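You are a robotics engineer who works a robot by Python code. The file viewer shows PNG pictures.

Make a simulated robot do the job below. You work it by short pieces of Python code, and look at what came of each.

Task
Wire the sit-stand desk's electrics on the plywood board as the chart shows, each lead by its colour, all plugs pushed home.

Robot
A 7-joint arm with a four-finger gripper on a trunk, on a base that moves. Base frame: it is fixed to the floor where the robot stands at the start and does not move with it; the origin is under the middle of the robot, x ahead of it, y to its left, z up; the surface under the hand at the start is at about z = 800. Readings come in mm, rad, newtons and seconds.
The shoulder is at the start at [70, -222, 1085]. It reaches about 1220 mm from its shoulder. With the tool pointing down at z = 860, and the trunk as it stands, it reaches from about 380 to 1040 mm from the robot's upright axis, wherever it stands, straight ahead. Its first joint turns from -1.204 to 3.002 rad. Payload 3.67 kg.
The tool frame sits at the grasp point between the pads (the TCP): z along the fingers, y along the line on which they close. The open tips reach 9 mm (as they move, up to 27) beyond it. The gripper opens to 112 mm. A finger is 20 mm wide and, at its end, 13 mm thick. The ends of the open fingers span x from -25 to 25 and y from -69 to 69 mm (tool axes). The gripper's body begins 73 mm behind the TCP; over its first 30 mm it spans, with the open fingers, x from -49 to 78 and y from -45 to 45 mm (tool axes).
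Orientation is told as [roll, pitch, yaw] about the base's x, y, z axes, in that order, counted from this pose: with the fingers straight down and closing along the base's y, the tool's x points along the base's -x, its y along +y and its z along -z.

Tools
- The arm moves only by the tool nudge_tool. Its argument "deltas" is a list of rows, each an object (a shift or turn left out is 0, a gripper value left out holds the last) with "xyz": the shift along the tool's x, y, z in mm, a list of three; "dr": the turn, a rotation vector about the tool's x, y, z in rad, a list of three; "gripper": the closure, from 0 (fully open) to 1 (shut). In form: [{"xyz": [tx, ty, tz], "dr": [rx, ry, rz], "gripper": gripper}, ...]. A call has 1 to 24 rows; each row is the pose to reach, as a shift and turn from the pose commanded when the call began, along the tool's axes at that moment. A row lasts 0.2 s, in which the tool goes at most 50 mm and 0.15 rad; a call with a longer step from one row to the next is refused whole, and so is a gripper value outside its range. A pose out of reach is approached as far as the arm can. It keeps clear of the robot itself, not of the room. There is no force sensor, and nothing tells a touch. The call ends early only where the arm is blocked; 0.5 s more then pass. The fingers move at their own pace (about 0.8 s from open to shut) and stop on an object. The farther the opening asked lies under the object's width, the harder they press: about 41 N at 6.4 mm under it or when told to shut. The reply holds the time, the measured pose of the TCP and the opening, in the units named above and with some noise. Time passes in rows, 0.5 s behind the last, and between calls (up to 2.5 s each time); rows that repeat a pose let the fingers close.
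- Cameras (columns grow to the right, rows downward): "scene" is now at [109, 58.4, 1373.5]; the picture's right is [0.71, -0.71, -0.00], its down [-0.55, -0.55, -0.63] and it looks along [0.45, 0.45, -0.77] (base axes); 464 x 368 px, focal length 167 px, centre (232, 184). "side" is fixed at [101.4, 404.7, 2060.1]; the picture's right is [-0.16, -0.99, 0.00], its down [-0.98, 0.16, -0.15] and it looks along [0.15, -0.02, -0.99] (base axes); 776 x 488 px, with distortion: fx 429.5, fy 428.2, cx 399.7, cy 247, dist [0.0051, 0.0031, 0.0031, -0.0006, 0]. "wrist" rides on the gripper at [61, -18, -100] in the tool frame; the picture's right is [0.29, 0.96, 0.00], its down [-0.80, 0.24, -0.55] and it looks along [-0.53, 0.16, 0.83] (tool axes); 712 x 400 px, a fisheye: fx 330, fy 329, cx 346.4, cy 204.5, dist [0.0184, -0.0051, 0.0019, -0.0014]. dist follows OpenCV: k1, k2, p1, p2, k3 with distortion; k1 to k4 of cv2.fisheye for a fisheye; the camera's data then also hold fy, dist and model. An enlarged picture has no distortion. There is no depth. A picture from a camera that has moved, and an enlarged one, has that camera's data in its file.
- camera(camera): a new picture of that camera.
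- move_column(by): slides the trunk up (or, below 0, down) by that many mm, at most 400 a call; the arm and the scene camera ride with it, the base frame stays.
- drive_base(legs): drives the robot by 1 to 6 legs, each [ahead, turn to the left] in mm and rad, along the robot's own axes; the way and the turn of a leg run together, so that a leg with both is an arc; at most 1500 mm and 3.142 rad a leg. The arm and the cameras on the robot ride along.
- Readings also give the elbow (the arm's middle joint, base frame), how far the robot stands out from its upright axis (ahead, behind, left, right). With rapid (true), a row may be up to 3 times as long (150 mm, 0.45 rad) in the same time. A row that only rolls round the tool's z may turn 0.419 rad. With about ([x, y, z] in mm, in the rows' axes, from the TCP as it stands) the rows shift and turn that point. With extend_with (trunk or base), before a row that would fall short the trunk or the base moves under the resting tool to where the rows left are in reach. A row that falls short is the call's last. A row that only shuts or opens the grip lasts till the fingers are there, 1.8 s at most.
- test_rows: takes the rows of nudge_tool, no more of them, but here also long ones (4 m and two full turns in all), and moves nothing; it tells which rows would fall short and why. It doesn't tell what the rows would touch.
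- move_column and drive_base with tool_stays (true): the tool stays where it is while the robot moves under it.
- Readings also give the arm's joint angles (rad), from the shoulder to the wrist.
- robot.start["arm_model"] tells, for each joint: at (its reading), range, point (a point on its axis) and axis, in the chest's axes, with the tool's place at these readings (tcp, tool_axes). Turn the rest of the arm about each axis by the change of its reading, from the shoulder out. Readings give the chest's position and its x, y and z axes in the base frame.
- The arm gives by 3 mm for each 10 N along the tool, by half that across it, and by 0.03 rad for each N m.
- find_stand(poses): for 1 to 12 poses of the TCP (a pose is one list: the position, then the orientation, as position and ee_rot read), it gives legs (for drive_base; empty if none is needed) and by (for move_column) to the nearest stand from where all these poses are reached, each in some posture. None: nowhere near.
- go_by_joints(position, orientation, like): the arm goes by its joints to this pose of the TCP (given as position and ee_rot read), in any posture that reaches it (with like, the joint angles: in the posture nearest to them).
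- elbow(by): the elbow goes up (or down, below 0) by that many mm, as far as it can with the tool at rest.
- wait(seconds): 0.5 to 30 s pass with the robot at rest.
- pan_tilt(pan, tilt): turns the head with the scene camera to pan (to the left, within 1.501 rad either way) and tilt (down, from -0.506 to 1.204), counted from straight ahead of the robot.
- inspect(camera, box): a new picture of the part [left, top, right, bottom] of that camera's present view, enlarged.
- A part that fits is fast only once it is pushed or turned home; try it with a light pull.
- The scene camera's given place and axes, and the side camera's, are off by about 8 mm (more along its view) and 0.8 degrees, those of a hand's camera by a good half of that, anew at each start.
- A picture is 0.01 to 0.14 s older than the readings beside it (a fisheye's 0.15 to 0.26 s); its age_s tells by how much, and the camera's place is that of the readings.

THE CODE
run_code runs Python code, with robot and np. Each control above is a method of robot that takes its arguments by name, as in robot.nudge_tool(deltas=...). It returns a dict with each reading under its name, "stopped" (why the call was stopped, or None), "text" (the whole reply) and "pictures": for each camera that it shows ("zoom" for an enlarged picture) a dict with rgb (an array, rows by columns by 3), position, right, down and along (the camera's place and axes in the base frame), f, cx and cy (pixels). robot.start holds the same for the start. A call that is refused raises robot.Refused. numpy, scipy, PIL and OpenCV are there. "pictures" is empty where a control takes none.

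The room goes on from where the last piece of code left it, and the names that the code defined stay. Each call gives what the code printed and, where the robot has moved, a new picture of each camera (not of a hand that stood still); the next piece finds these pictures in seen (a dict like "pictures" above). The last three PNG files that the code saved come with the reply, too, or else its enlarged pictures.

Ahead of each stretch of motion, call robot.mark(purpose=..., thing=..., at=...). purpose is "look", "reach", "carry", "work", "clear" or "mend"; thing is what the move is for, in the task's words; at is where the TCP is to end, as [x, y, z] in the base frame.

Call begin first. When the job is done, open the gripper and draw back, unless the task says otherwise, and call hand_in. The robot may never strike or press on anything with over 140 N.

Request:
begin()

```text
The code runs in /workdir/runs/start0.
time_s: 0.0
position: [484.0, 236.9, 1148.3]
ee_rot: [0.0, 0.001, 0.001]
gripper_width: 112.1
joint angles: [2.173, 0.113, 1.573, 1.799, 2.171, 1.506, -1.475]
elbow: [496.9, -243.3, 1379.7]
trunk travel left (down, up): [-533.0, 307.0]
robot x, y, heading: [-3.0, -0.4, -0.003]
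stands out: [587.0, 280.0, 315.0, 311.0]
chest position: [-0.6, 0.6, 1085.4]
chest axes: [[1.0, 0.0, -0.0002], [0.0, 1.0, 0.0001], [0.0002, -0.0001, 1.0]]
head pan, tilt: [0.784, 0.885]
at 0 s; pictures: scene, wrist, side
```

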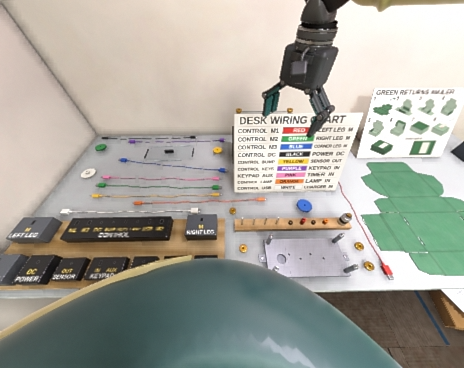

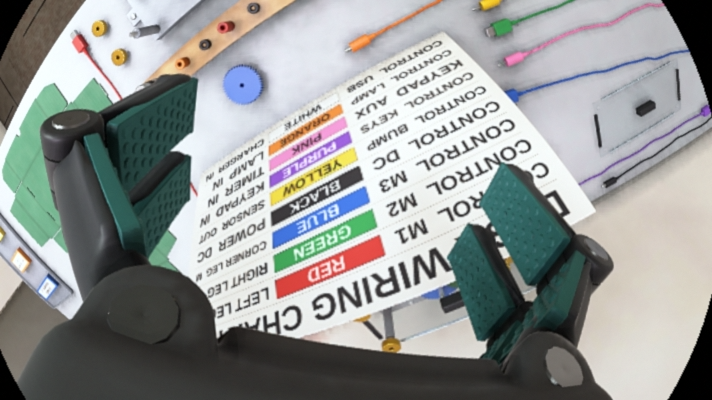

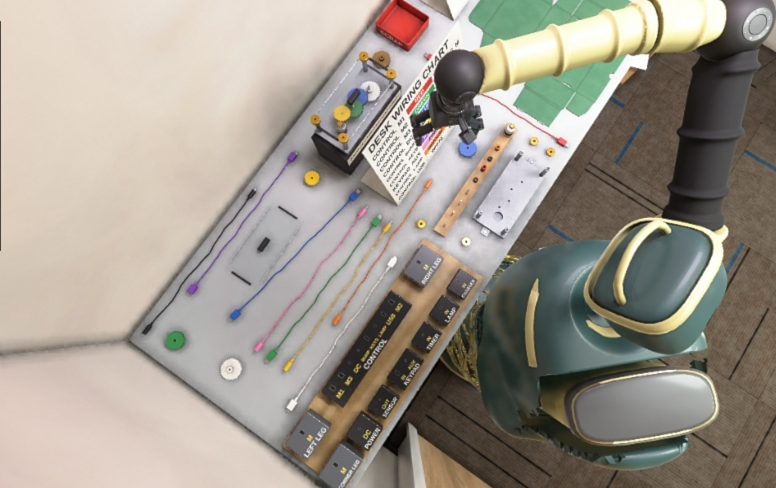

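```python
print(robot.start.keys())
for k,v in robot.start.items():
    if k!='pictures': print(k, v)
for k,p in robot.start['pictures'].items():
    print(k,{a:b for a,b in p.items() if a!='rgb'})
r=robot.inspect(camera='scene',box=[225,100,375,200])
r=robot.inspect(camera='side',box=[270,230,500,488])
r=robot.inspect(camera='side',box=[130,140,440,420])
print(r['text'])
print({a:b for a,b in r['pictures']['zoom'].items() if a!='rgb'}, r['pictures']['zoom']['rgb'].shape)
```

```text
dict_keys(['stopped', 'text', 'time_s', 'position', 'ee_rot', 'gripper_width', 'joint angles', 'elbow', 'trunk travel left (down, up)', 'robot x, y, heading', 'stands out', 'chest position', 'chest axes', 'head pan, tilt', 'pictures', 'arm_model'])
stopped None
text time_s: 0.0
position: [484.0, 236.9, 1148.3]
ee_rot: [0.0, 0.001, 0.001]
gripper_width: 112.1
joint angles: [2.173, 0.113, 1.573, 1.799, 2.171, 1.506, -1.475]
elbow: [496.9, -243.3, 1379.7]
trunk travel left (down, up): [-533.0, 307.0]
robot x, y, heading: [-3.0, -0.4, -0.003]
stands out: [587.0, 280.0, 315.0, 311.0]
chest position: [-0.6, 0.6, 1085.4]
chest axes: [[1.0, 0.0, -0.0002], [0.0, 1.0, 0.0001], [0.0002, -0.0001, 1.0]]
head pan, tilt: [0.784, 0.885]
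time_s 0.0
position [484.0, 236.9, 1148.3]
ee_rot [0.0, 0.001, 0.001]
gripper_width 112.1
joint angles [2.173, 0.113, 1.573, 1.799, 2.171, 1.506, -1.475]
elbow [496.9, -243.3, 1379.7]
trunk travel left (down, up) [-533.0, 307.0]
robot x, y, heading [-3.0, -0.4, -0.003]
stands out [587.0, 280.0, 315.0, 311.0]
chest position [-0.6, 0.6, 1085.4]
chest axes [[1.0, 0.0, -0.0002], [0.0, 1.0, 0.0001], [0.0002, -0.0001, 1.0]]
head pan, tilt [0.784, 0.885]
arm_model {'at': [2.17363, 0.11292, 1.57254, 1.79909, 2.17049, 1.50674, -1.47463], 'range': [[-1.15192, 2.96706], [-0.40143, 2.56563], [-2.56563, 2.56563], [0.03491, 2.51327], [-2.86234, 2.86234], [-2.00713, 2.00713], [-3.00197, 3.00197]], 'point': [[69.8, -136.0, 0.1], [69.8, -221.3, 0.1], [197.5, -238.9, 88.0], [498.8, -243.6, 295.5], [514.0, -86.8, 306.3], [482.7, 237.5, 285.4], [482.8, 237.5, 230.4]], 'axis': [[0.0, -1.0, 0.0001], [0.5671, -0.0001, -0.8237], [0.8184, -0.1126, 0.5635], [-0.5672, -0.0016, 0.8236], [-0.0957, 0.9933, -0.064], [-0.9954, -0.0959, -0.0004], [0.0004, 0.0, -1.0]], 'slides': [False, False, False, False, False, False, False], 'tcp': [482.8, 237.5, 63.9], 'tool_axes': [[-1.0, 0.0002, -0.0004], [0.0002, 1.0, 0.0], [0.0004, 0.0, -1.0]]}
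scene {'position': array([ 109. ,   58.4, 1373.5]), 'right': array([ 7.065e-01, -7.077e-01, -2.000e-04]), 'down': array([-0.5476, -0.5464, -0.6337]), 'along': array([ 0.4484,  0.4478, -0.7736]), 'f': 167.1, 'cx': 232.0, 'cy': 184.0, 'age_s': 0.024}
wrist {'position': array([ 421.8,  218.8, 1248.4]), 'right': array([-0.2893,  0.9572,  0.0011]), 'down': array([0.7975, 0.2404, 0.5533]), 'along': array([ 0.5294,  0.161 , -0.8329]), 'f': 330.0, 'cx': 346.4, 'cy': 204.5, 'fy': 329.0, 'dist': array([ 0.0184, -0.0051,  0.0019, -0.0014]), 'model': 'fisheye', 'age_s': 0.161}
side {'position': array([ 101.4,  404.7, 2060.1]), 'right': array([-0.1595, -0.9872,  0.    ]), 'down': array([-0.9763,  0.1578, -0.1482]), 'along': array([ 0.1463, -0.0236, -0.989 ]), 'f': 429.5, 'cx': 399.7, 'cy': 247.0, 'fy': 428.2, 'dist': array([ 0.0051,  0.0031,  0.0031, -0.0006,  0.    ]), 'model': 'radial', 'age_s': 0.08}
1.74 times; it has an f, cx and cy of its own
{'position': array([ 101.4,  404.7, 2060.1]), 'right': array([-0.1595, -0.9872,  0.    ]), 'down': array([-0.9763,  0.1578, -0.1482]), 'along': array([ 0.1463, -0.0236, -0.989 ]), 'f': 746.5, 'cx': 586.6, 'cy': 187.1, 'age_s': 0.08} (487, 776, 3)
at 0 s; pictures: 002_zoom.png, 003_zoom.png, 004_zoom.png
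```

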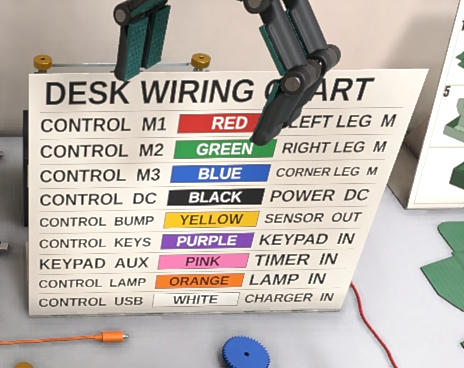

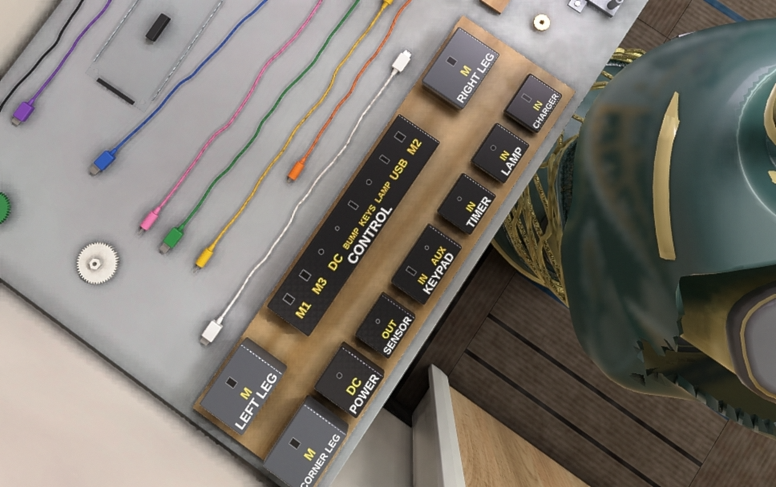

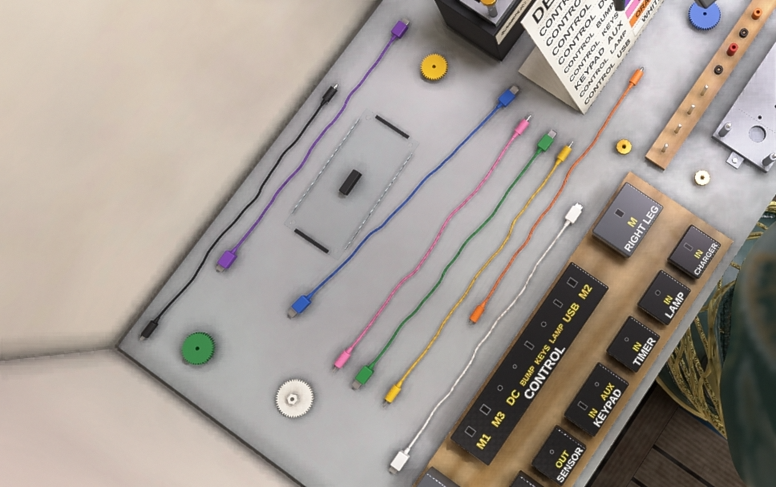

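```python
from PIL import Image
import os
Z={}
def zoom(cam,box,name=None):
    r=robot.inspect(camera=cam,box=box)
    p=r['pictures']['zoom']
    if name: Z[name]=p
    return p
a=zoom('side',[310,330,430,410],'s1')
b=zoom('side',[350,275,470,355],'s2')
c=zoom('side',[280,400,400,480],'s3')
print(a['f'],a['cx'],a['cy'])
```

```text
2621.4 568.6 -506.5
at 0 s; pictures: 005_zoom.png, 006_zoom.png, 007_zoom.png
```

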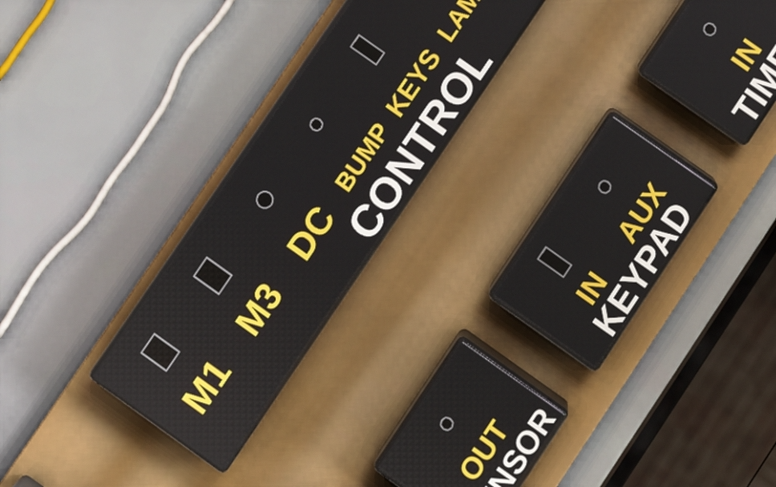

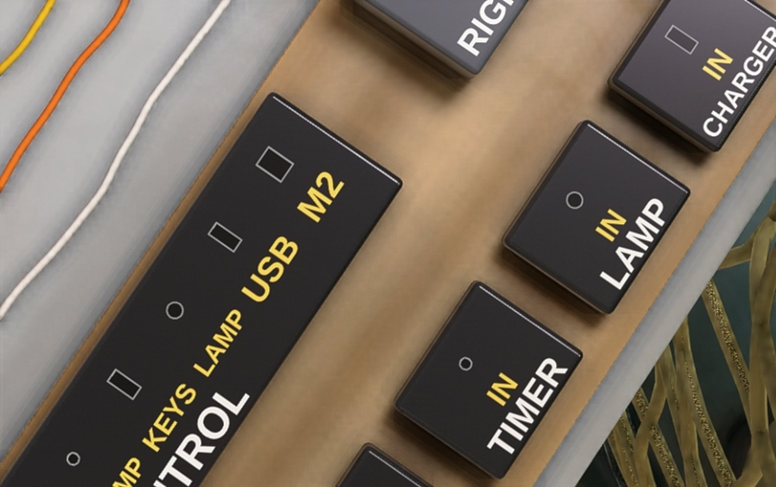

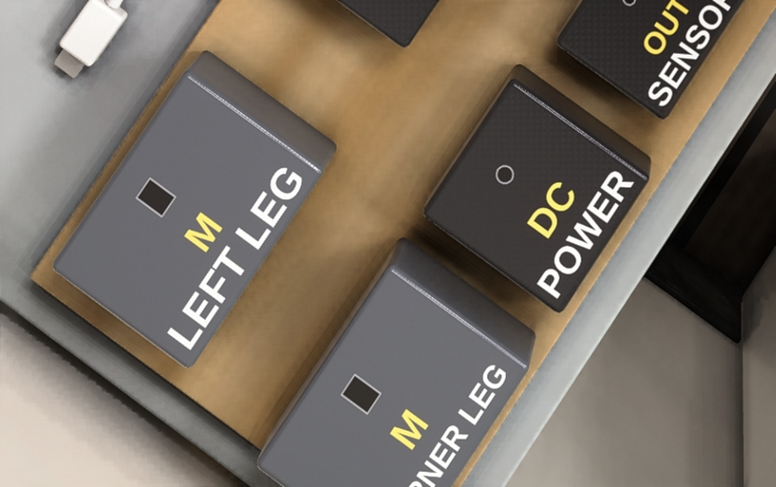

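```python
a=zoom('side',[330,170,450,270],'s4')
b=zoom('side',[220,300,350,420],'s5')
c=zoom('side',[420,40,600,190],'s6')
```

```text
at 0 s; pictures: 008_zoom.png, 009_zoom.png, 010_zoom.png
```

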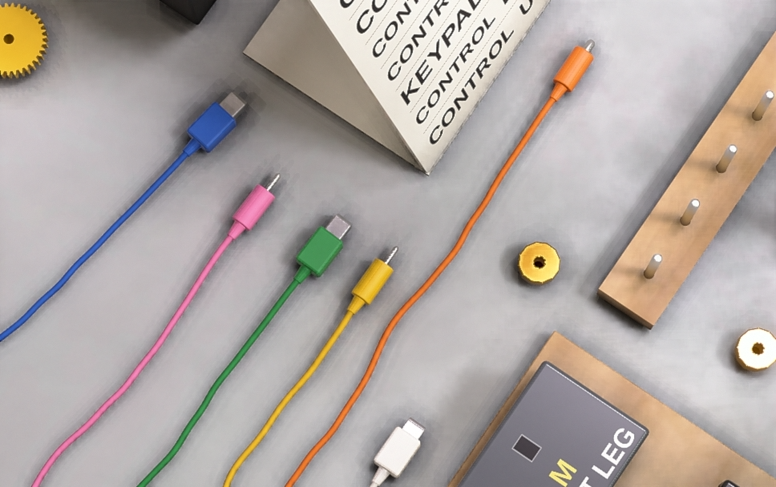

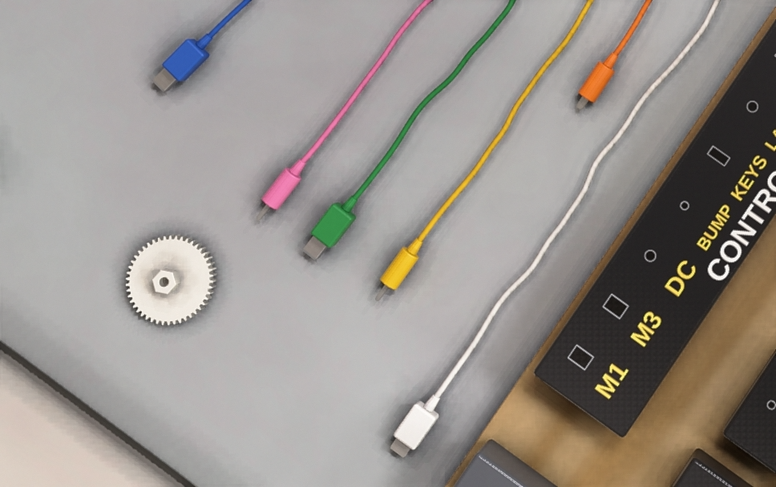

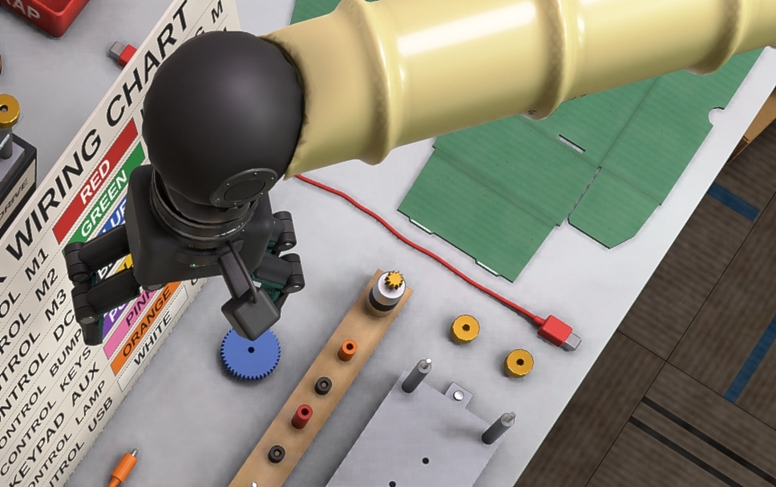

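```python
a=zoom('scene',[0,200,120,295],'c1')
b=zoom('scene',[110,180,240,290],'c2')
c=zoom('scene',[320,160,420,290],'c3')
```

```text
at 0 s; pictures: 011_zoom.png, 012_zoom.png, 013_zoom.png
```

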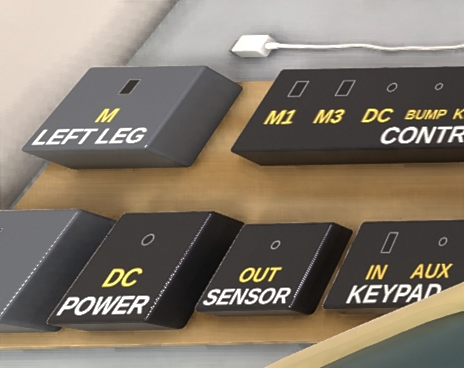

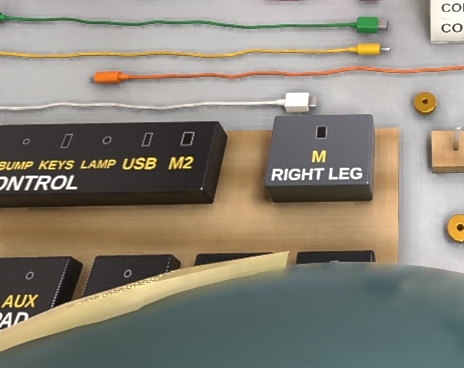

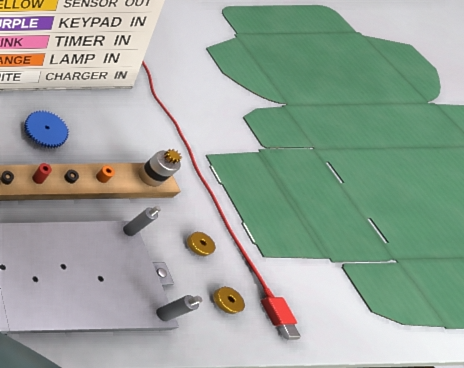

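```python
import cv2
from scipy.spatial.transform import Rotation as Rot
np.set_printoptions(precision=2,suppress=True,linewidth=160)
def Rcam(p): 
    M=np.array([p['right'],p['down'],p['along']],float).T
    U,S,Vt=np.linalg.svd(M); return U@Vt
def rayc(p,uv):
    uv=np.array(uv,float)
    if 'dist' in p:
        K=np.array([[p['f'],0,p['cx']],[0,p['fy'],p['cy']],[0,0,1]])
        if p['model']=='fisheye':
            x=cv2.fisheye.undistortPoints(uv.reshape(1,1,2),K,np.array(p['dist']).reshape(4,1)).ravel()
        else:
            x=cv2.undistortPoints(uv.reshape(1,1,2),K,np.array(p['dist'])).ravel()
    else:
        x=[(uv[0]-p['cx'])/p['f'],(uv[1]-p['cy'])/p['f']]
    d=np.array([x[0],x[1],1.]); return d/np.linalg.norm(d)
def ray(p,uv): return np.array(p['position'],float),Rcam(p)@rayc(p,uv)
def onz(p,uv,z):
    o,d=ray(p,uv); return o+d*(z-o[2])/d[2]
def tri(rays):
    A=np.zeros((3,3));b=np.zeros(3)
    for o,d in rays:
        M=np.eye(3)-np.outer(d,d);A+=M;b+=M@o
    x=np.linalg.solve(A,b)
    return x,[float(np.linalg.norm((np.eye(3)-np.outer(d,d))@(x-o))) for o,d in rays]
def projc(p,Xc):
    Xc=np.atleast_2d(Xc)
    if 'dist' in p:
        K=np.array([[p['f'],0,p['cx']],[0,p['fy'],p['cy']],[0,0,1]])
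        if p['model']=='fisheye':
            r=np.hypot(Xc[:,0],Xc[:,1]);th=np.arctan2(r,Xc[:,2]);k=p['dist']
            td=th*(1+k[0]*th**2+k[1]*th**4+k[2]*th**6+k[3]*th**8)
            s=td/np.maximum(r,1e-9)
            return np.c_[p['f']*Xc[:,0]*s+p['cx'],p['fy']*Xc[:,1]*s+p['cy']]
        return cv2.projectPoints(Xc.astype(float),np.zeros(3),np.zeros(3),K,np.array(p['dist']))[0].reshape(-1,2)
    return np.c_[p['f']*Xc[:,0]/Xc[:,2]+p['cx'],p['f']*Xc[:,1]/Xc[:,2]+p['cy']]
def proj(p,X):
    return projc(p,(np.atleast_2d(X)-p['position'])@Rcam(p))
obs={'M1':[('s1',(160,352)),('c1',(298,89))],
'M3':[('s1',(213,275)),('c1',(345,88))],
'DC':[('s1',(264.5,199.5)),('c1',(392,87.5))],
'BUMP':[('s1',(316,124.5)),('c1',(439,86.5))],
'KEYS':[('s1',(367.5,49.5)),('c2',(66.5,141))],
'LAMP':[('s2',(175,310)),('c2',(107,140))],
'USB':[('s2',(225,237)),('c2',(147,139.5))],
'M2':[('s2',(274.5,164.5)),('c2',(187.5,138.5))],
'LL':[('s3',(155,197.5)),('c1',(131,87))],
'RL':[('s4',(527,448)),('c2',(321.5,132))],
'PW':[('s3',(504.5,174.5)),('c1',(147.5,240))],
'SE':[('s1',(446.5,423.5)),('c1',(275,244.5))],
'KI':[('s1',(554.5,262)),('c1',(389.5,242.5))],
'KA':[('s1',(604,186.5)),('c1',(443,241.5))],
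'TI':[('s2',(465.5,364)),('c2',(127.5,273.5))],
'whiteL':[('s5',(415,427)),('c1',(254,45))],
'whiteR':[('s4',(397,452)),('c2',(298,101))],
'greenR':[('s4',(320,252)),('c2',(368,25))],
'yellowR':[('s4',(372,282)),('c2',(368,49))],
'orangeL':[('s5',(596,82)),('c2',(105,78))],
'redN':[('s6',(556,331)),('c3',(279,311))],
}
for k,v in obs.items():
    x,e=tri([ray(Z[n],uv) for n,uv in v]); print(k,x,np.round(e,1))
```

```text
M1 [-76.8  616.16 848.14] [4.7 4.7]
M3 [-47.58 588.46 847.46] [4.5 4.5]
DC [-18.75 561.42 845.39] [4.4 4.4]
BUMP [ 10.44 534.08 843.9 ] [3.9 3.9]
KEYS [ 39.61 506.36 842.55] [3.9 3.9]
LAMP [ 69.2  478.82 841.1 ] [3.5 3.5]
USB [ 98.5  451.32 839.08] [3.2 3.2]
M2 [128.33 423.77 836.97] [2.5 2.5]
LL [-174.5  709.2  859. ] [4.7 4.7]
RL [229.89 328.94 839.31] [0.7 0.7]
PW [-193.35  559.04  847.06] [6.1 6.1]
SE [-130.47  494.72  837.01] [5.9 5.9]
KI [-69.25 436.33 832.77] [5.5 5.5]
KA [-40.2  408.97 830.36] [5.5 5.5]
TI [ 21.78 350.08 825.56] [4.8 4.8]
whiteL [-109.06  741.92  808.89] [3.7 3.7]
whiteR [245.7  404.86 791.99] [0.1 0.1]
greenR [378.32 431.72 793.48] [1.9 1.9]
yellowR [353.92 403.13 792.12] [1.1 1.1]
orangeL [102.14 588.39 803.36] [4.1 4.1]
redN [ 536.13 -185.9   796.12] [10.8 10.8]
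at 0 s; pictures: none, as the robot has not moved
```

```python
a=zoom('wrist',[20,50,260,300],'w1')
b=zoom('wrist',[420,140,640,380],'w2')
c=zoom('scene',[250,0,350,140],'c4')
```

```text
at 0 s; pictures: 014_zoom.png, 015_zoom.png, 016_zoom.png
```

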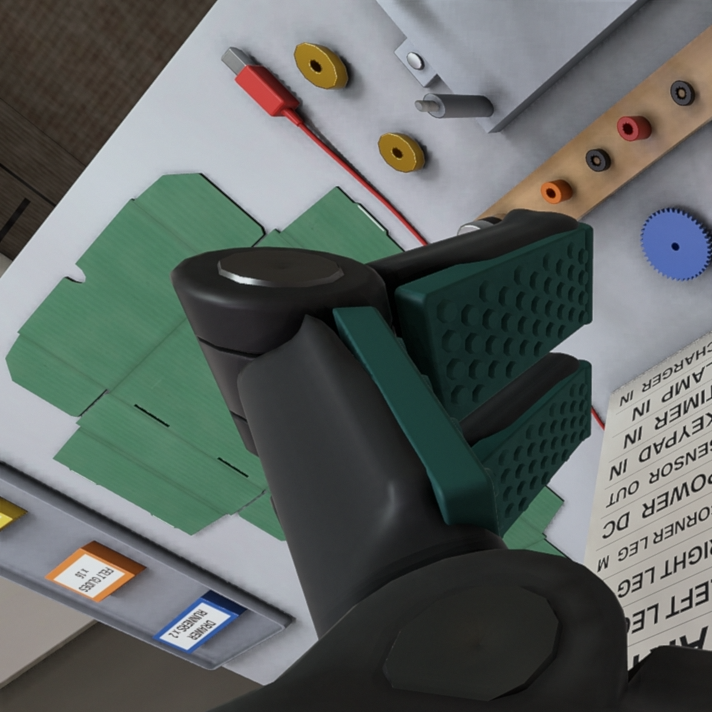

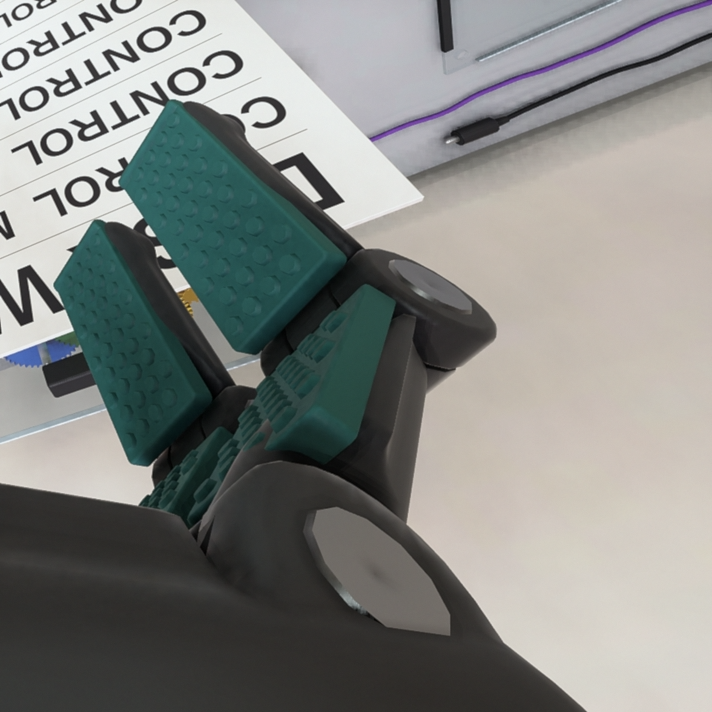

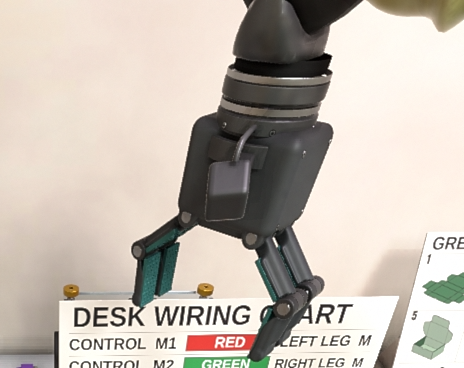

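```python
S0=robot.start['pictures']['side']
m1=onz(Z['s1'],(160,352),840); m2=onz(Z['s2'],(274.5,164.5),840)
print(m1,m2,np.linalg.norm(m2-m1))
U=(m2-m1)/np.linalg.norm(m2-m1); V=np.cross([0,0,1],U); print(U,V,np.degrees(np.arctan2(U[1],U[0])))
def T2B(u,v,z): return u*U+v*V+np.array([0,0,z])
def B2T(X): X=np.array(X); return np.array([X@U,X@V,X[2]])
def ortho(p,u0,u1,v0,v1,z,s,grid=100):
    uu,vv=np.meshgrid(np.arange(u0,u1,1/s),np.arange(v1,v0,-1/s))
    X=uu.reshape(-1,1)*U+vv.reshape(-1,1)*V+[0,0,z]
    q=proj(p,X).astype(np.float32).reshape(*uu.shape,2)
    im=cv2.remap(p['rgb'],q[...,0],q[...,1],cv2.INTER_CUBIC)
    if grid:
        for u in np.arange(np.ceil(u0/grid)*grid,u1,grid):
            x=int(round((u-u0)*s)); im[::4,min(x,im.shape[1]-1)]=(0,255,255); cv2.putText(im,str(int(u)),(x+2,12),0,0.4,(255,0,0),1)
        for v in np.arange(np.ceil(v0/grid)*grid,v1,grid):
            y=int(round((v1-v)*s)); im[min(y,im.shape[0]-1),::4]=(0,255,255); cv2.putText(im,str(int(v)),(2,y-2),0,0.4,(255,0,0),1)
    return im
im=ortho(S0,-900,800,-400,1000,800,0.8)
Image.fromarray(im).save('map.png')
print(B2T([70,-222,1085]),B2T([484,237,1148]))
```

```text
[-73.32 618.65 840.  ] [130.8  423.69 840.  ] 282.25941011640384
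[ 0.72 -0.69  0.  ] [ 0.69  0.72 -0.  ] -43.684135900092926
[ 203.95 -112.19 1085.  ] [ 186.32  505.68 1148.  ]
at 0 s; pictures: map.png
```

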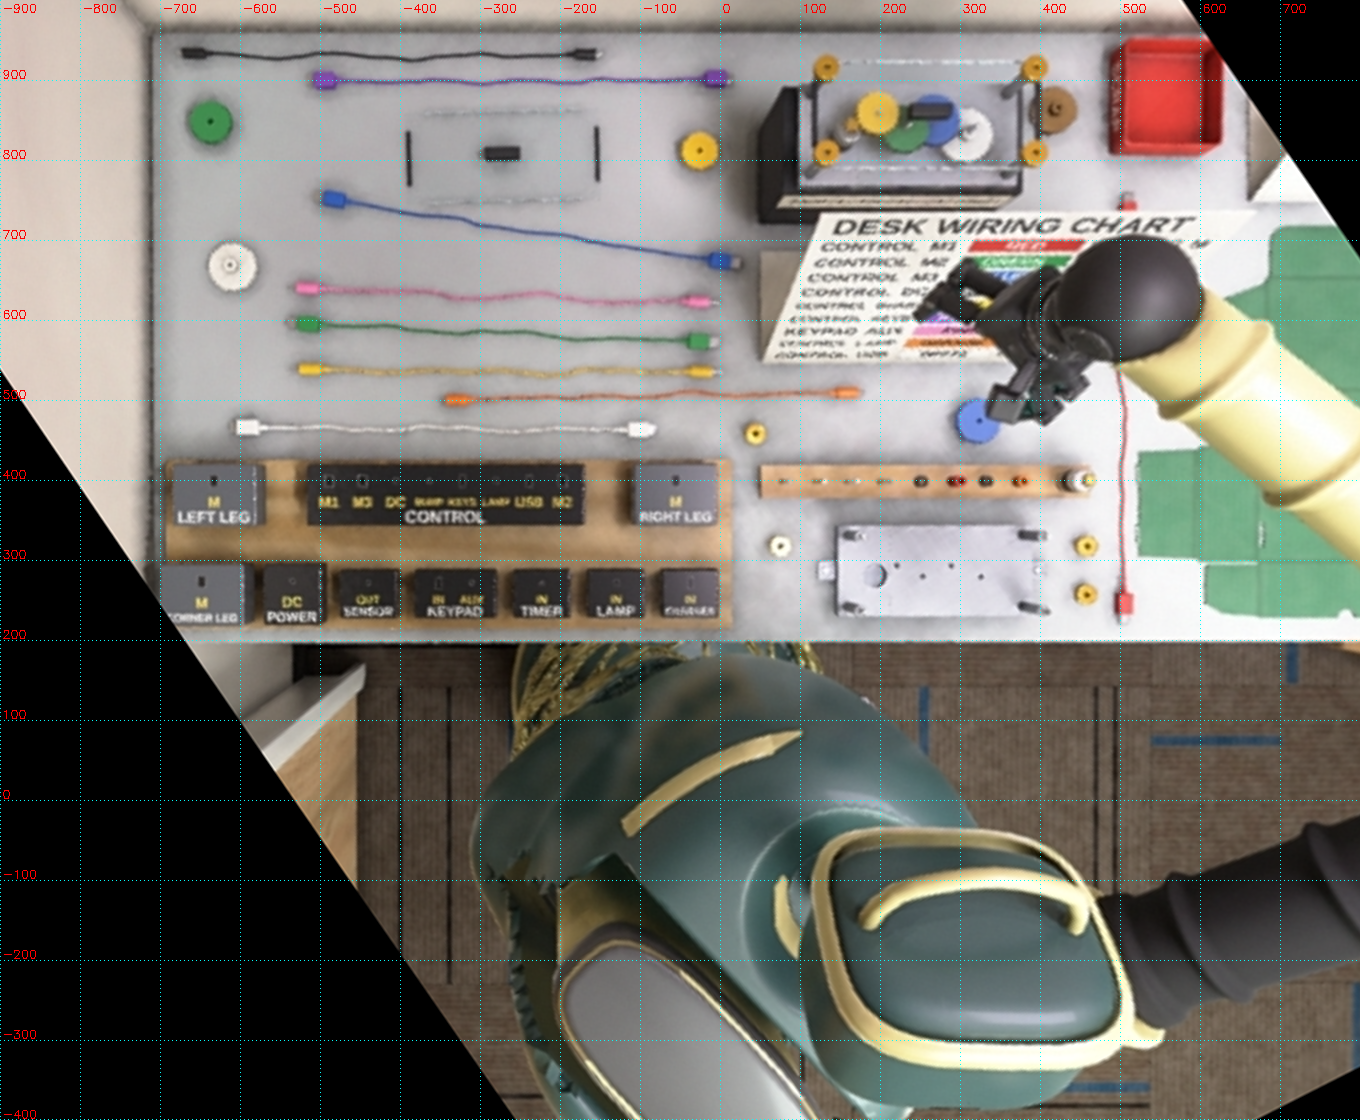

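```python
R0=np.diag([-1.,1,-1])
def Rof(e): return Rot.from_euler('xyz',e).as_matrix()@R0
def eof(R): return Rot.from_matrix(R@R0.T).as_euler('xyz')
st=robot.start
Rt=Rof(st['ee_rot']);pt=np.array(st['position'])
w=st['pictures']['wrist']
print(Rt.T@(w['position']-pt)); print(Rt.T@Rcam(w))
for n,y,pts in [('w1',-56,[(585,225),(588,322),(420,298),(458,418),(583,362),(588,435),(475,455),(500,535)]),('w2',56,[(175,101),(122,178),(345,258),(250,352),(98,222),(56,283),(212,398),(140,465)])]:
    for uv in pts:
        o,d=ray(Z[n],uv); o=Rt.T@(o-pt); d=Rt.T@d
        print(n,uv,o+d*(y-o[1])/d[1])
a=zoom('side',[380,380,560,488],'s7')
a=zoom('side',[130,150,330,350],'s8')
a=zoom('side',[400,0,520,100],'s9')
```

```text
[  62.32  -18.04 -100.04]
[[ 0.29 -0.8  -0.53]
 [ 0.96  0.24  0.16]
 [-0.   -0.55  0.83]]
w1 (585, 225) [ 33.51 -56.    -7.91]
w1 (588, 322) [ 14.87 -56.    -6.05]
w1 (420, 298) [ 33.6  -56.   -47.82]
w1 (458, 418) [ 16.5  -56.   -44.88]
w1 (583, 362) [  7.06 -56.    -8.09]
w1 (588, 435) [-12.97 -56.    -5.06]
w1 (475, 455) [  8.85 -56.   -42.64]
w1 (500, 535) [-10.57 -56.   -39.2 ]
w2 (175, 101) [29.92 56.    7.56]
w2 (122, 178) [10.46 56.    8.48]
w2 (345, 258) [ 31.4  56.  -40.9]
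w2 (250, 352) [ 12.38  56.   -40.51]
w2 (98, 222) [-0.82 56.    7.12]
w2 (56, 283) [-20.7   56.     7.91]
w2 (212, 398) [  2.49  56.   -41.28]
w2 (140, 465) [-17.57  56.   -40.44]
at 0 s; pictures: 017_zoom.png, 018_zoom.png, 019_zoom.png
```

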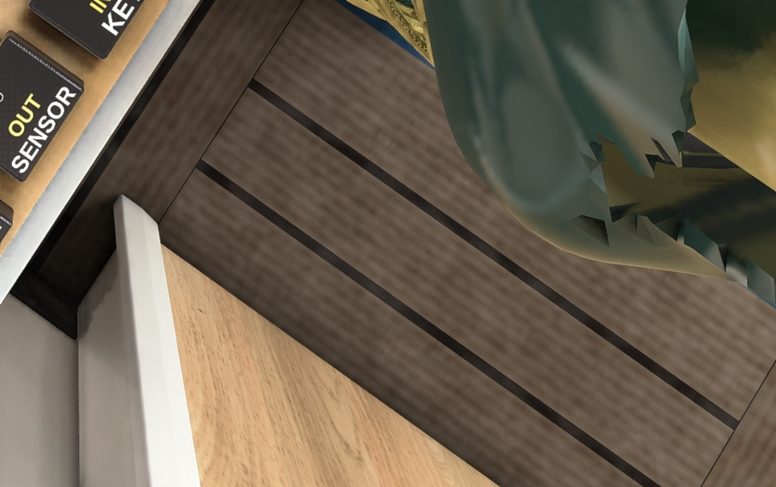

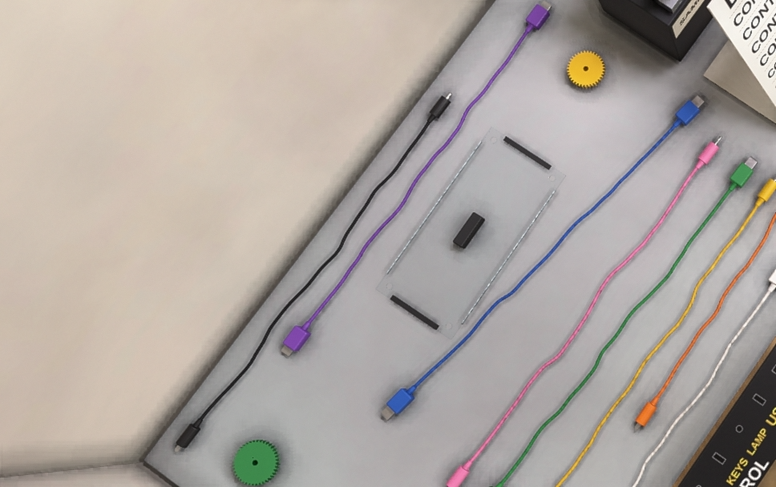

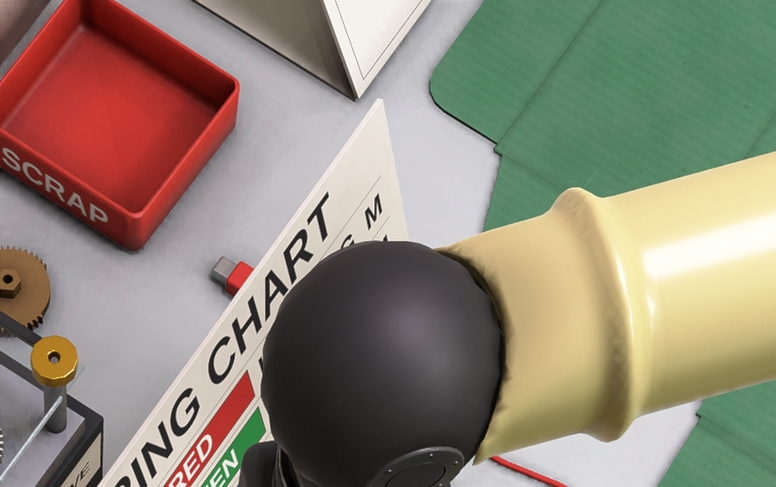

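```python
def zoom_at(cam,X,half=None,ref=None):
    p=ref if ref is not None else robot.camera(camera=cam)['pictures'][cam]
    uv=proj(p,X)[0]; H,W=p['rgb'].shape[:2]
    hw=half if half else W/12; hh=hw*H/W
    l=min(max(uv[0]-hw,0),W-2*hw); t=min(max(uv[1]-hh,0),H-2*hh)
    return zoom(cam,[float(l),float(t),float(l+2*hw),float(t+2*hh)])
plugs0={'blackL':(-658,935),'blackR':(-165,932),'purpleL':(-495,900),'purpleR':(-5,902),'blueL':(-483,751),'blueR':(0,674),'pinkL':(-517,640),'pinkR':(-27,623),'greenL':(-517,596),'greenR':(-26,574),'yellowL':(-513,539),'yellowR':(-25,536),'orangeL':(-330,500),'orangeR':(155,510),'whiteL':(-592,467),'whiteR':(-100,465)}
tiles=[]
for k,(u,v) in plugs0.items():
    p=zoom_at('side',T2B(u,v,806),ref=S0); Z['p_'+k]=p
    t=ortho(p,u-35,u+35,v-20,v+20,806,5,grid=0)
    for i in range(0,350,50): t[:6,i]=(255,0,0); t[-6:,i]=(255,0,0)
    for i in range(0,200,50): t[i,:6]=(255,0,0)
    cv2.putText(t,k,(8,20),0,0.5,(0,0,0),1); tiles.append(t)
im=np.vstack([np.hstack(tiles[i:i+4]) for i in range(0,16,4)])
Image.fromarray(im).save('plugs.png')
socks0={'M1':(-480,397),'M3':(-440,397),'DC':(-400,397),'BUMP':(-360,397),'KEYS':(-320,397),'LAMP':(-280,397),'USB':(-238,397),'M2':(-198,397),'LL':(-620,397),'RL':(-62,397),'CL':(-635,275),'PW':(-525,275),'SE':(-434,275),'KI':(-349,275),'KA':(-309,275),'TI':(-222,275),'LI':(-136,275),'CH':(-45,275)}
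tiles=[]
for k,(u,v) in socks0.items():
    p=zoom_at('side',T2B(u,v,840),ref=S0); Z['k_'+k]=p
    t=ortho(p,u-15,u+15,v-15,v+15,840,8,grid=0)
    for i in range(0,240,40): t[:6,i]=(255,0,0); t[i,:6]=(255,0,0)
    cv2.putText(t,k,(8,20),0,0.5,(0,255,0),1); tiles.append(t)
im=np.vstack([np.hstack(tiles[i:i+6]) for i in range(0,18,6)])
Image.fromarray(im).save('socks.png')
```

```text
at 0 s; pictures: plugs.png, socks.png
```

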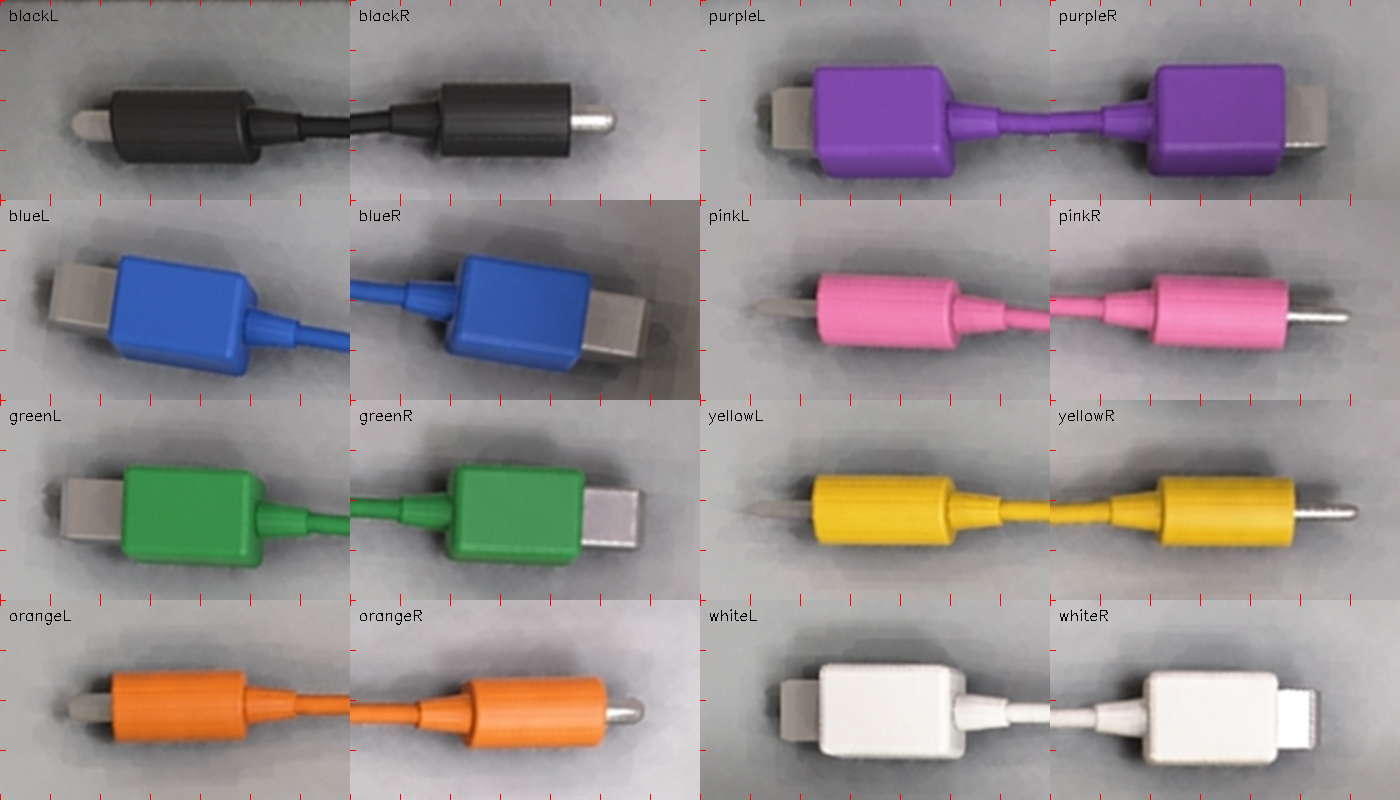

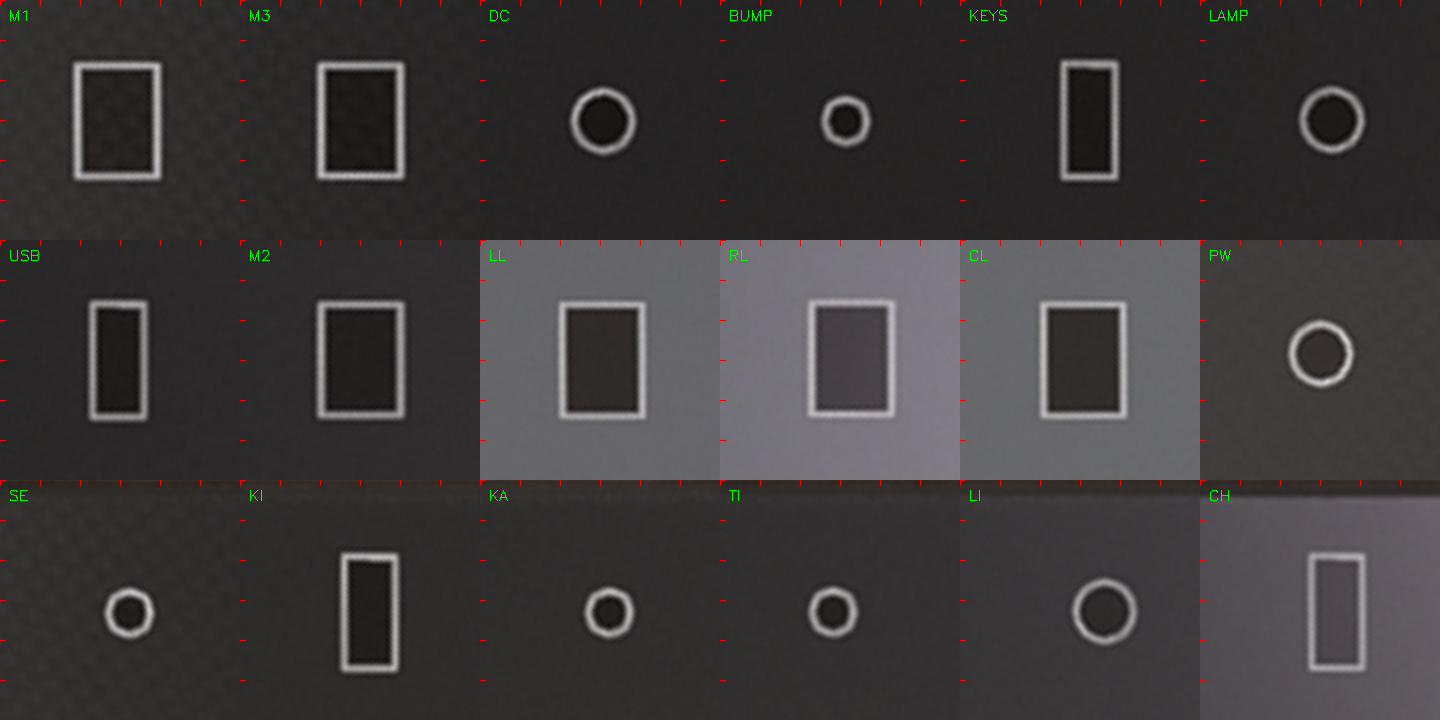

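```python
for i in range(5):
    r=robot.camera(camera='wrist')
    print(r['text'] if i==0 else '', list(r.keys()) if i==0 else '', r['pictures']['wrist']['position'], r.get('position'), r.get('ee_rot'))
AM=st['arm_model']
q0=np.array(AM['at']); AX=[np.array(a)/np.linalg.norm(a) for a in AM['axis']]; PT=np.array(AM['point']); RNG=np.array(AM['range'])
TC=np.array(AM['tcp']); TA=np.array(AM['tool_axes']).T
def fk(q):
    R=np.eye(3);t=np.zeros(3);pts=[];axs=[]
    for i in range(7):
        pts.append(R@PT[i]+t); axs.append(R@AX[i])
        Ri=Rot.from_rotvec(AX[i]*(q[i]-q0[i])).as_matrix()
        t=t+R@(PT[i]-Ri@PT[i]); R=R@Ri
    return R@TC+t,R@TA,np.array(pts),np.array(axs)
print(fk(np.zeros(7)))
print(robot.test_rows(deltas=[{'xyz':[0,0,10]}])['text'])
print(robot.find_stand(poses=[[484,237,1148,0,0,0]]))
```

```text
taken ['stopped', 'text', 'taken', 'pictures'] [ 421.8  218.8 1248.4] None None
  [ 421.8  218.8 1248.4] None None
  [ 421.8  218.8 1248.4] None None
  [ 421.8  218.8 1248.4] None None
  [ 421.8  218.8 1248.4] None None
(array([   70.01,  -221.47, -1221.54]), array([[-1.,  0.,  0.],
       [ 0.,  1., -0.],
       [-0., -0., -1.]]), array([[   69.8 ,  -136.  ,     0.1 ],
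       [   69.79,  -221.3 ,     0.11],
       [   69.79,  -221.34,  -155.91],
       [   33.32,  -221.4 ,  -519.96],
       [   69.93,  -221.4 ,  -673.56],
       [   70.01,  -221.51, -1000.04],
       [   70.03,  -221.44, -1055.04]]), array([[ 0., -1.,  0.],
       [-1., -0., -0.],
       [ 0., -0., -1.],
       [-0.,  1., -0.],
       [ 0., -0., -1.],
       [ 0., -1.,  0.],
       [ 0., -0., -1.]]))
every row is in reach
{'stopped': None, 'text': 'legs: []\nby: 0.0', 'legs': [], 'by': 0.0, 'pictures': {}}
at 0 s; pictures: scene, wrist, side
```

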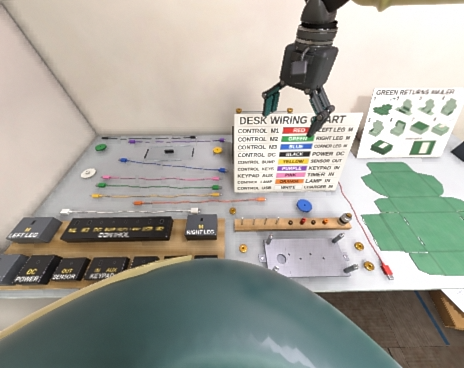

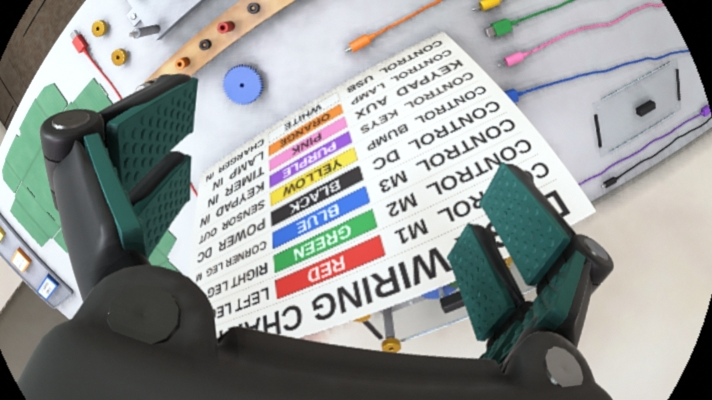

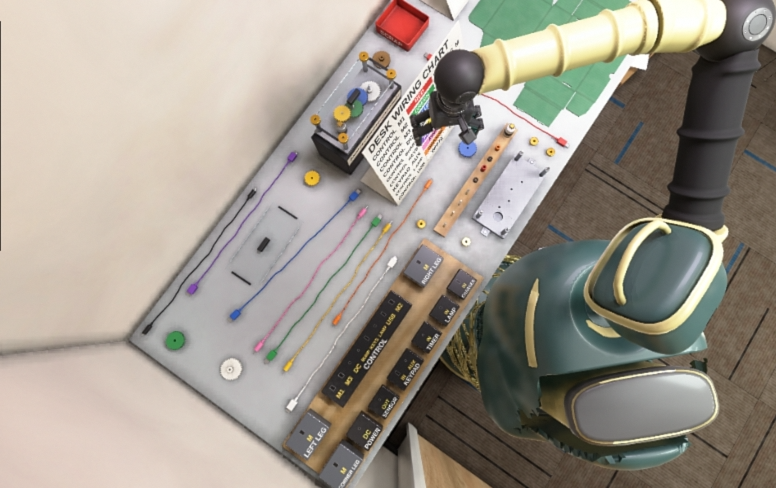

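```python
SH=np.array([69.9,-221.4,0.]); 
def rx(a): c,s=np.cos(a),np.sin(a); return np.array([[1,0,0],[0,c,-s],[0,s,c]])
def ry(a): c,s=np.cos(a),np.sin(a); return np.array([[c,0,s],[0,1,0],[-s,0,c]])
def rz(a): c,s=np.cos(a),np.sin(a); return np.array([[c,-s,0],[s,c,0],[0,0,1]])
E0=np.array([-36.5,0,-520.]); F0=np.array([36.5,0,-480.])
def fk2(q):
    R3=ry(-q[0])@rx(-q[1])@rz(-q[2]); e=SH+R3@E0
    R4=R3@ry(q[3]); w=e+R4@F0
    R7=R4@rz(-q[4])@ry(-q[5])@rz(-q[6])@R0
    return w+R7[:,2]*221.5,R7,e,w
print(fk2(q0),TC)
def wrap(a): return (a+np.pi)%(2*np.pi)-np.pi
def iks(p,R,nsw=36,margin=0.05):
    w=p-R[:,2]*221.5; d=w-SH; L=np.linalg.norm(d)
    qs=np.linspace(0.15,2.6,400)
    Ls=np.hypot(E0[0]+np.cos(qs)*F0[0]+np.sin(qs)*F0[2],E0[2]-np.sin(qs)*F0[0]+np.cos(qs)*F0[2])
    m=np.argmax(Ls); qs=qs[m:];Ls=Ls[m:]
    if L>Ls[0] or L<Ls[-1]: return []
    q4=np.interp(-L,-Ls,qs)
    w0=E0+ry(q4)@F0; a0=w0/np.linalg.norm(w0); b0=E0-a0*(E0@a0); b0/=np.linalg.norm(b0)
    M0=np.c_[a0,b0,np.cross(a0,b0)]
    a=d/L; up=np.array([0,0,1.])-a*a[2]; up/=np.linalg.norm(up); sd=np.cross(a,up)
    out=[]
    for sw in np.linspace(-np.pi,np.pi,nsw,endpoint=False):
        b=up*np.cos(sw)+sd*np.sin(sw)
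        R3=np.c_[a,b,np.cross(a,b)]@M0.T
        # R3=ry(A)rx(B)rz(C)
        B=np.arcsin(np.clip(-R3[1,2],-1,1)); A=np.arctan2(R3[0,2],R3[2,2]); C=np.arctan2(R3[1,0],R3[1,1])
        R4=R3@ry(q4); W=R4.T@R@R0.T
        be=np.arccos(np.clip(W[2,2],-1,1)); al=np.arctan2(W[1,2],W[0,2]); ga=np.arctan2(W[2,1],-W[2,0])
        for (A1,B1,C1) in [(A,B,C),(A+np.pi,np.pi-B,C+np.pi)]:
            for (a1,b1,g1) in [(al,be,ga),(al+np.pi,-be,ga+np.pi)]:
                q=wrap(np.array([-A1,-B1,-C1,q4,-a1,-b1,-g1]))
                if np.all(q>RNG[:,0]+margin) and np.all(q<RNG[:,1]-margin): out.append((sw,q,SH+R3@E0))
    return out
ALPHA=np.radians(21)
C1=np.array([-25,0,27.])
def Rgrip(a,n,al=None):
    al=ALPHA if al is None else al
    a=np.array(a,float);n=np.array(n,float)
    z=a*np.cos(al)-n*np.sin(al); x=a*np.sin(al)+n*np.cos(al)
    return np.c_[x,np.cross(z,x),z]
UP=np.array([0,0,1.])
def pickpose(u,v,s):
    R=Rgrip(s*U,UP); return T2B(u-s*6,v,801)-R@C1,R
def inspose(u,v,s,z=840):
    R=Rgrip(-UP,s*U); return T2B(u-s*6,v,z+19)-R@C1,R
def chest(u0,v0,hd,dz):
    return T2B(u0,v0,1085+dz), rz(np.radians(hd)+np.arctan2(U[1],U[0]))
def feas(pose,ch):
    p,R=pose;c,Rc=ch
    s=iks(Rc.T@(p-c),Rc.T@R)
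    out=[]
    for sw,q,e in s:
        eb=c+Rc@e
        if eb[2]>960 and -0.6<sw<2.0: out.append((sw,q,eb))
    return out
P={}
for k,(u,v) in plugs0.items(): P[k]=pickpose(u,v,-1 if k[-1]=='L' else 1)
for k,(u,v) in socks0.items():
    P[k+'-']=inspose(u,v,-1); P[k+'+']=inspose(u,v,1)
for stand in [(-300,-110,90,0),(-300,-110,90,150),(-300,-110,110,100),(-300,-110,120,200),(-200,-110,110,150),(-300,-180,110,100)]:
    ch=chest(*stand)
    print(stand,' '.join(f"{k}:{len(set(round(s[0],2) for s in feas(v,ch)))}" for k,v in P.items()))
```

```text
(array([482.82, 237.32,  63.75]), array([[-1.,  0.,  0.],
       [ 0.,  1.,  0.],
       [-0.,  0., -1.]]), array([ 498.86, -243.73,  295.34]), array([482.74, 237.28, 285.25])) [482.8 237.5  63.9]
(-300, -110, 90, 0) blackL:0 blackR:0 purpleL:14 purpleR:12 blueL:11 blueR:6 pinkL:10 pinkR:6 greenL:10 greenR:5 yellowL:10 yellowR:5 orangeL:12 orangeR:7 whiteL:9 whiteR:4 M1-:8 M1+:11 M3-:8 M3+:11 DC-:9 DC+:11 BUMP-:9 BUMP+:12 KEYS-:10 KEYS+:12 LAMP-:10 LAMP+:12 USB-:10 USB+:12 M2-:10 M2+:13 LL-:4 LL+:10 RL-:11 RL+:14 CL-:2 CL+:9 PW-:7 PW+:10 SE-:8 SE+:0 KI-:9 KI+:0 KA-:10 KA+:0 TI-:0 TI+:0 LI-:0 LI+:0 CH-:0 CH+:0
(-300, -110, 90, 150) blackL:0 blackR:0 purpleL:0 purpleR:0 blueL:13 blueR:7 pinkL:12 pinkR:6 greenL:11 greenR:6 yellowL:11 yellowR:6 orangeL:13 orangeR:8 whiteL:10 whiteR:5 M1-:7 M1+:11 M3-:8 M3+:11 DC-:8 DC+:12 BUMP-:9 BUMP+:12 KEYS-:8 KEYS+:12 LAMP-:9 LAMP+:13 USB-:9 USB+:13 M2-:10 M2+:14 LL-:4 LL+:9 RL-:11 RL+:14 CL-:2 CL+:8 PW-:6 PW+:10 SE-:7 SE+:11 KI-:8 KI+:0 KA-:9 KA+:0 TI-:9 TI+:0 LI-:0 LI+:0 CH-:0 CH+:0
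(-300, -110, 110, 100) blackL:15 blackR:11 purpleL:15 purpleR:11 blueL:14 blueR:9 pinkL:14 pinkR:8 greenL:14 greenR:8 yellowL:13 yellowR:8 orangeL:13 orangeR:8 whiteL:12 whiteR:7 M1-:9 M1+:13 M3-:9 M3+:13 DC-:10 DC+:13 BUMP-:10 BUMP+:14 KEYS-:10 KEYS+:0 LAMP-:11 LAMP+:0 USB-:11 USB+:0 M2-:11 M2+:0 LL-:8 LL+:12 RL-:0 RL+:14 CL-:8 CL+:11 PW-:9 PW+:0 SE-:10 SE+:0 KI-:9 KI+:0 KA-:0 KA+:0 TI-:0 TI+:0 LI-:0 LI+:0 CH-:0 CH+:0
(-300, -110, 120, 200) blackL:15 blackR:13 purpleL:15 purpleR:12 blueL:15 blueR:9 pinkL:15 pinkR:9 greenL:15 greenR:9 yellowL:15 yellowR:9 orangeL:14 orangeR:9 whiteL:14 whiteR:9 M1-:11 M1+:13 M3-:11 M3+:14 DC-:11 DC+:14 BUMP-:12 BUMP+:14 KEYS-:12 KEYS+:0 LAMP-:12 LAMP+:0 USB-:13 USB+:0 M2-:13 M2+:0 LL-:10 LL+:12 RL-:0 RL+:15 CL-:9 CL+:11 PW-:9 PW+:12 SE-:10 SE+:0 KI-:10 KI+:0 KA-:0 KA+:0 TI-:0 TI+:0 LI-:0 LI+:0 CH-:0 CH+:0
(-200, -110, 110, 150) blackL:0 blackR:0 purpleL:15 purpleR:11 blueL:15 blueR:9 pinkL:13 pinkR:8 greenL:13 greenR:8 yellowL:12 yellowR:7 orangeL:14 orangeR:9 whiteL:11 whiteR:6 M1-:9 M1+:12 M3-:9 M3+:12 DC-:10 DC+:12 BUMP-:10 BUMP+:13 KEYS-:10 KEYS+:13 LAMP-:11 LAMP+:13 USB-:10 USB+:14 M2-:10 M2+:13 LL-:7 LL+:11 RL-:12 RL+:0 CL-:6 CL+:10 PW-:8 PW+:11 SE-:9 SE+:11 KI-:9 KI+:0 KA-:10 KA+:0 TI-:10 TI+:0 LI-:0 LI+:0 CH-:0 CH+:0
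(-300, -180, 110, 100) blackL:0 blackR:0 purpleL:15 purpleR:15 blueL:14 blueR:9 pinkL:14 pinkR:9 greenL:14 greenR:8 yellowL:14 yellowR:8 orangeL:14 orangeR:9 whiteL:12 whiteR:7 M1-:10 M1+:13 M3-:10 M3+:13 DC-:10 DC+:14 BUMP-:10 BUMP+:14 KEYS-:11 KEYS+:14 LAMP-:11 LAMP+:14 USB-:11 USB+:13 M2-:12 M2+:13 LL-:8 LL+:12 RL-:13 RL+:13 CL-:8 CL+:11 PW-:9 PW+:12 SE-:9 SE+:0 KI-:10 KI+:0 KA-:10 KA+:0 TI-:0 TI+:0 LI-:0 LI+:0 CH-:0 CH+:0
at 0 s; pictures: none, as the robot has not moved
```

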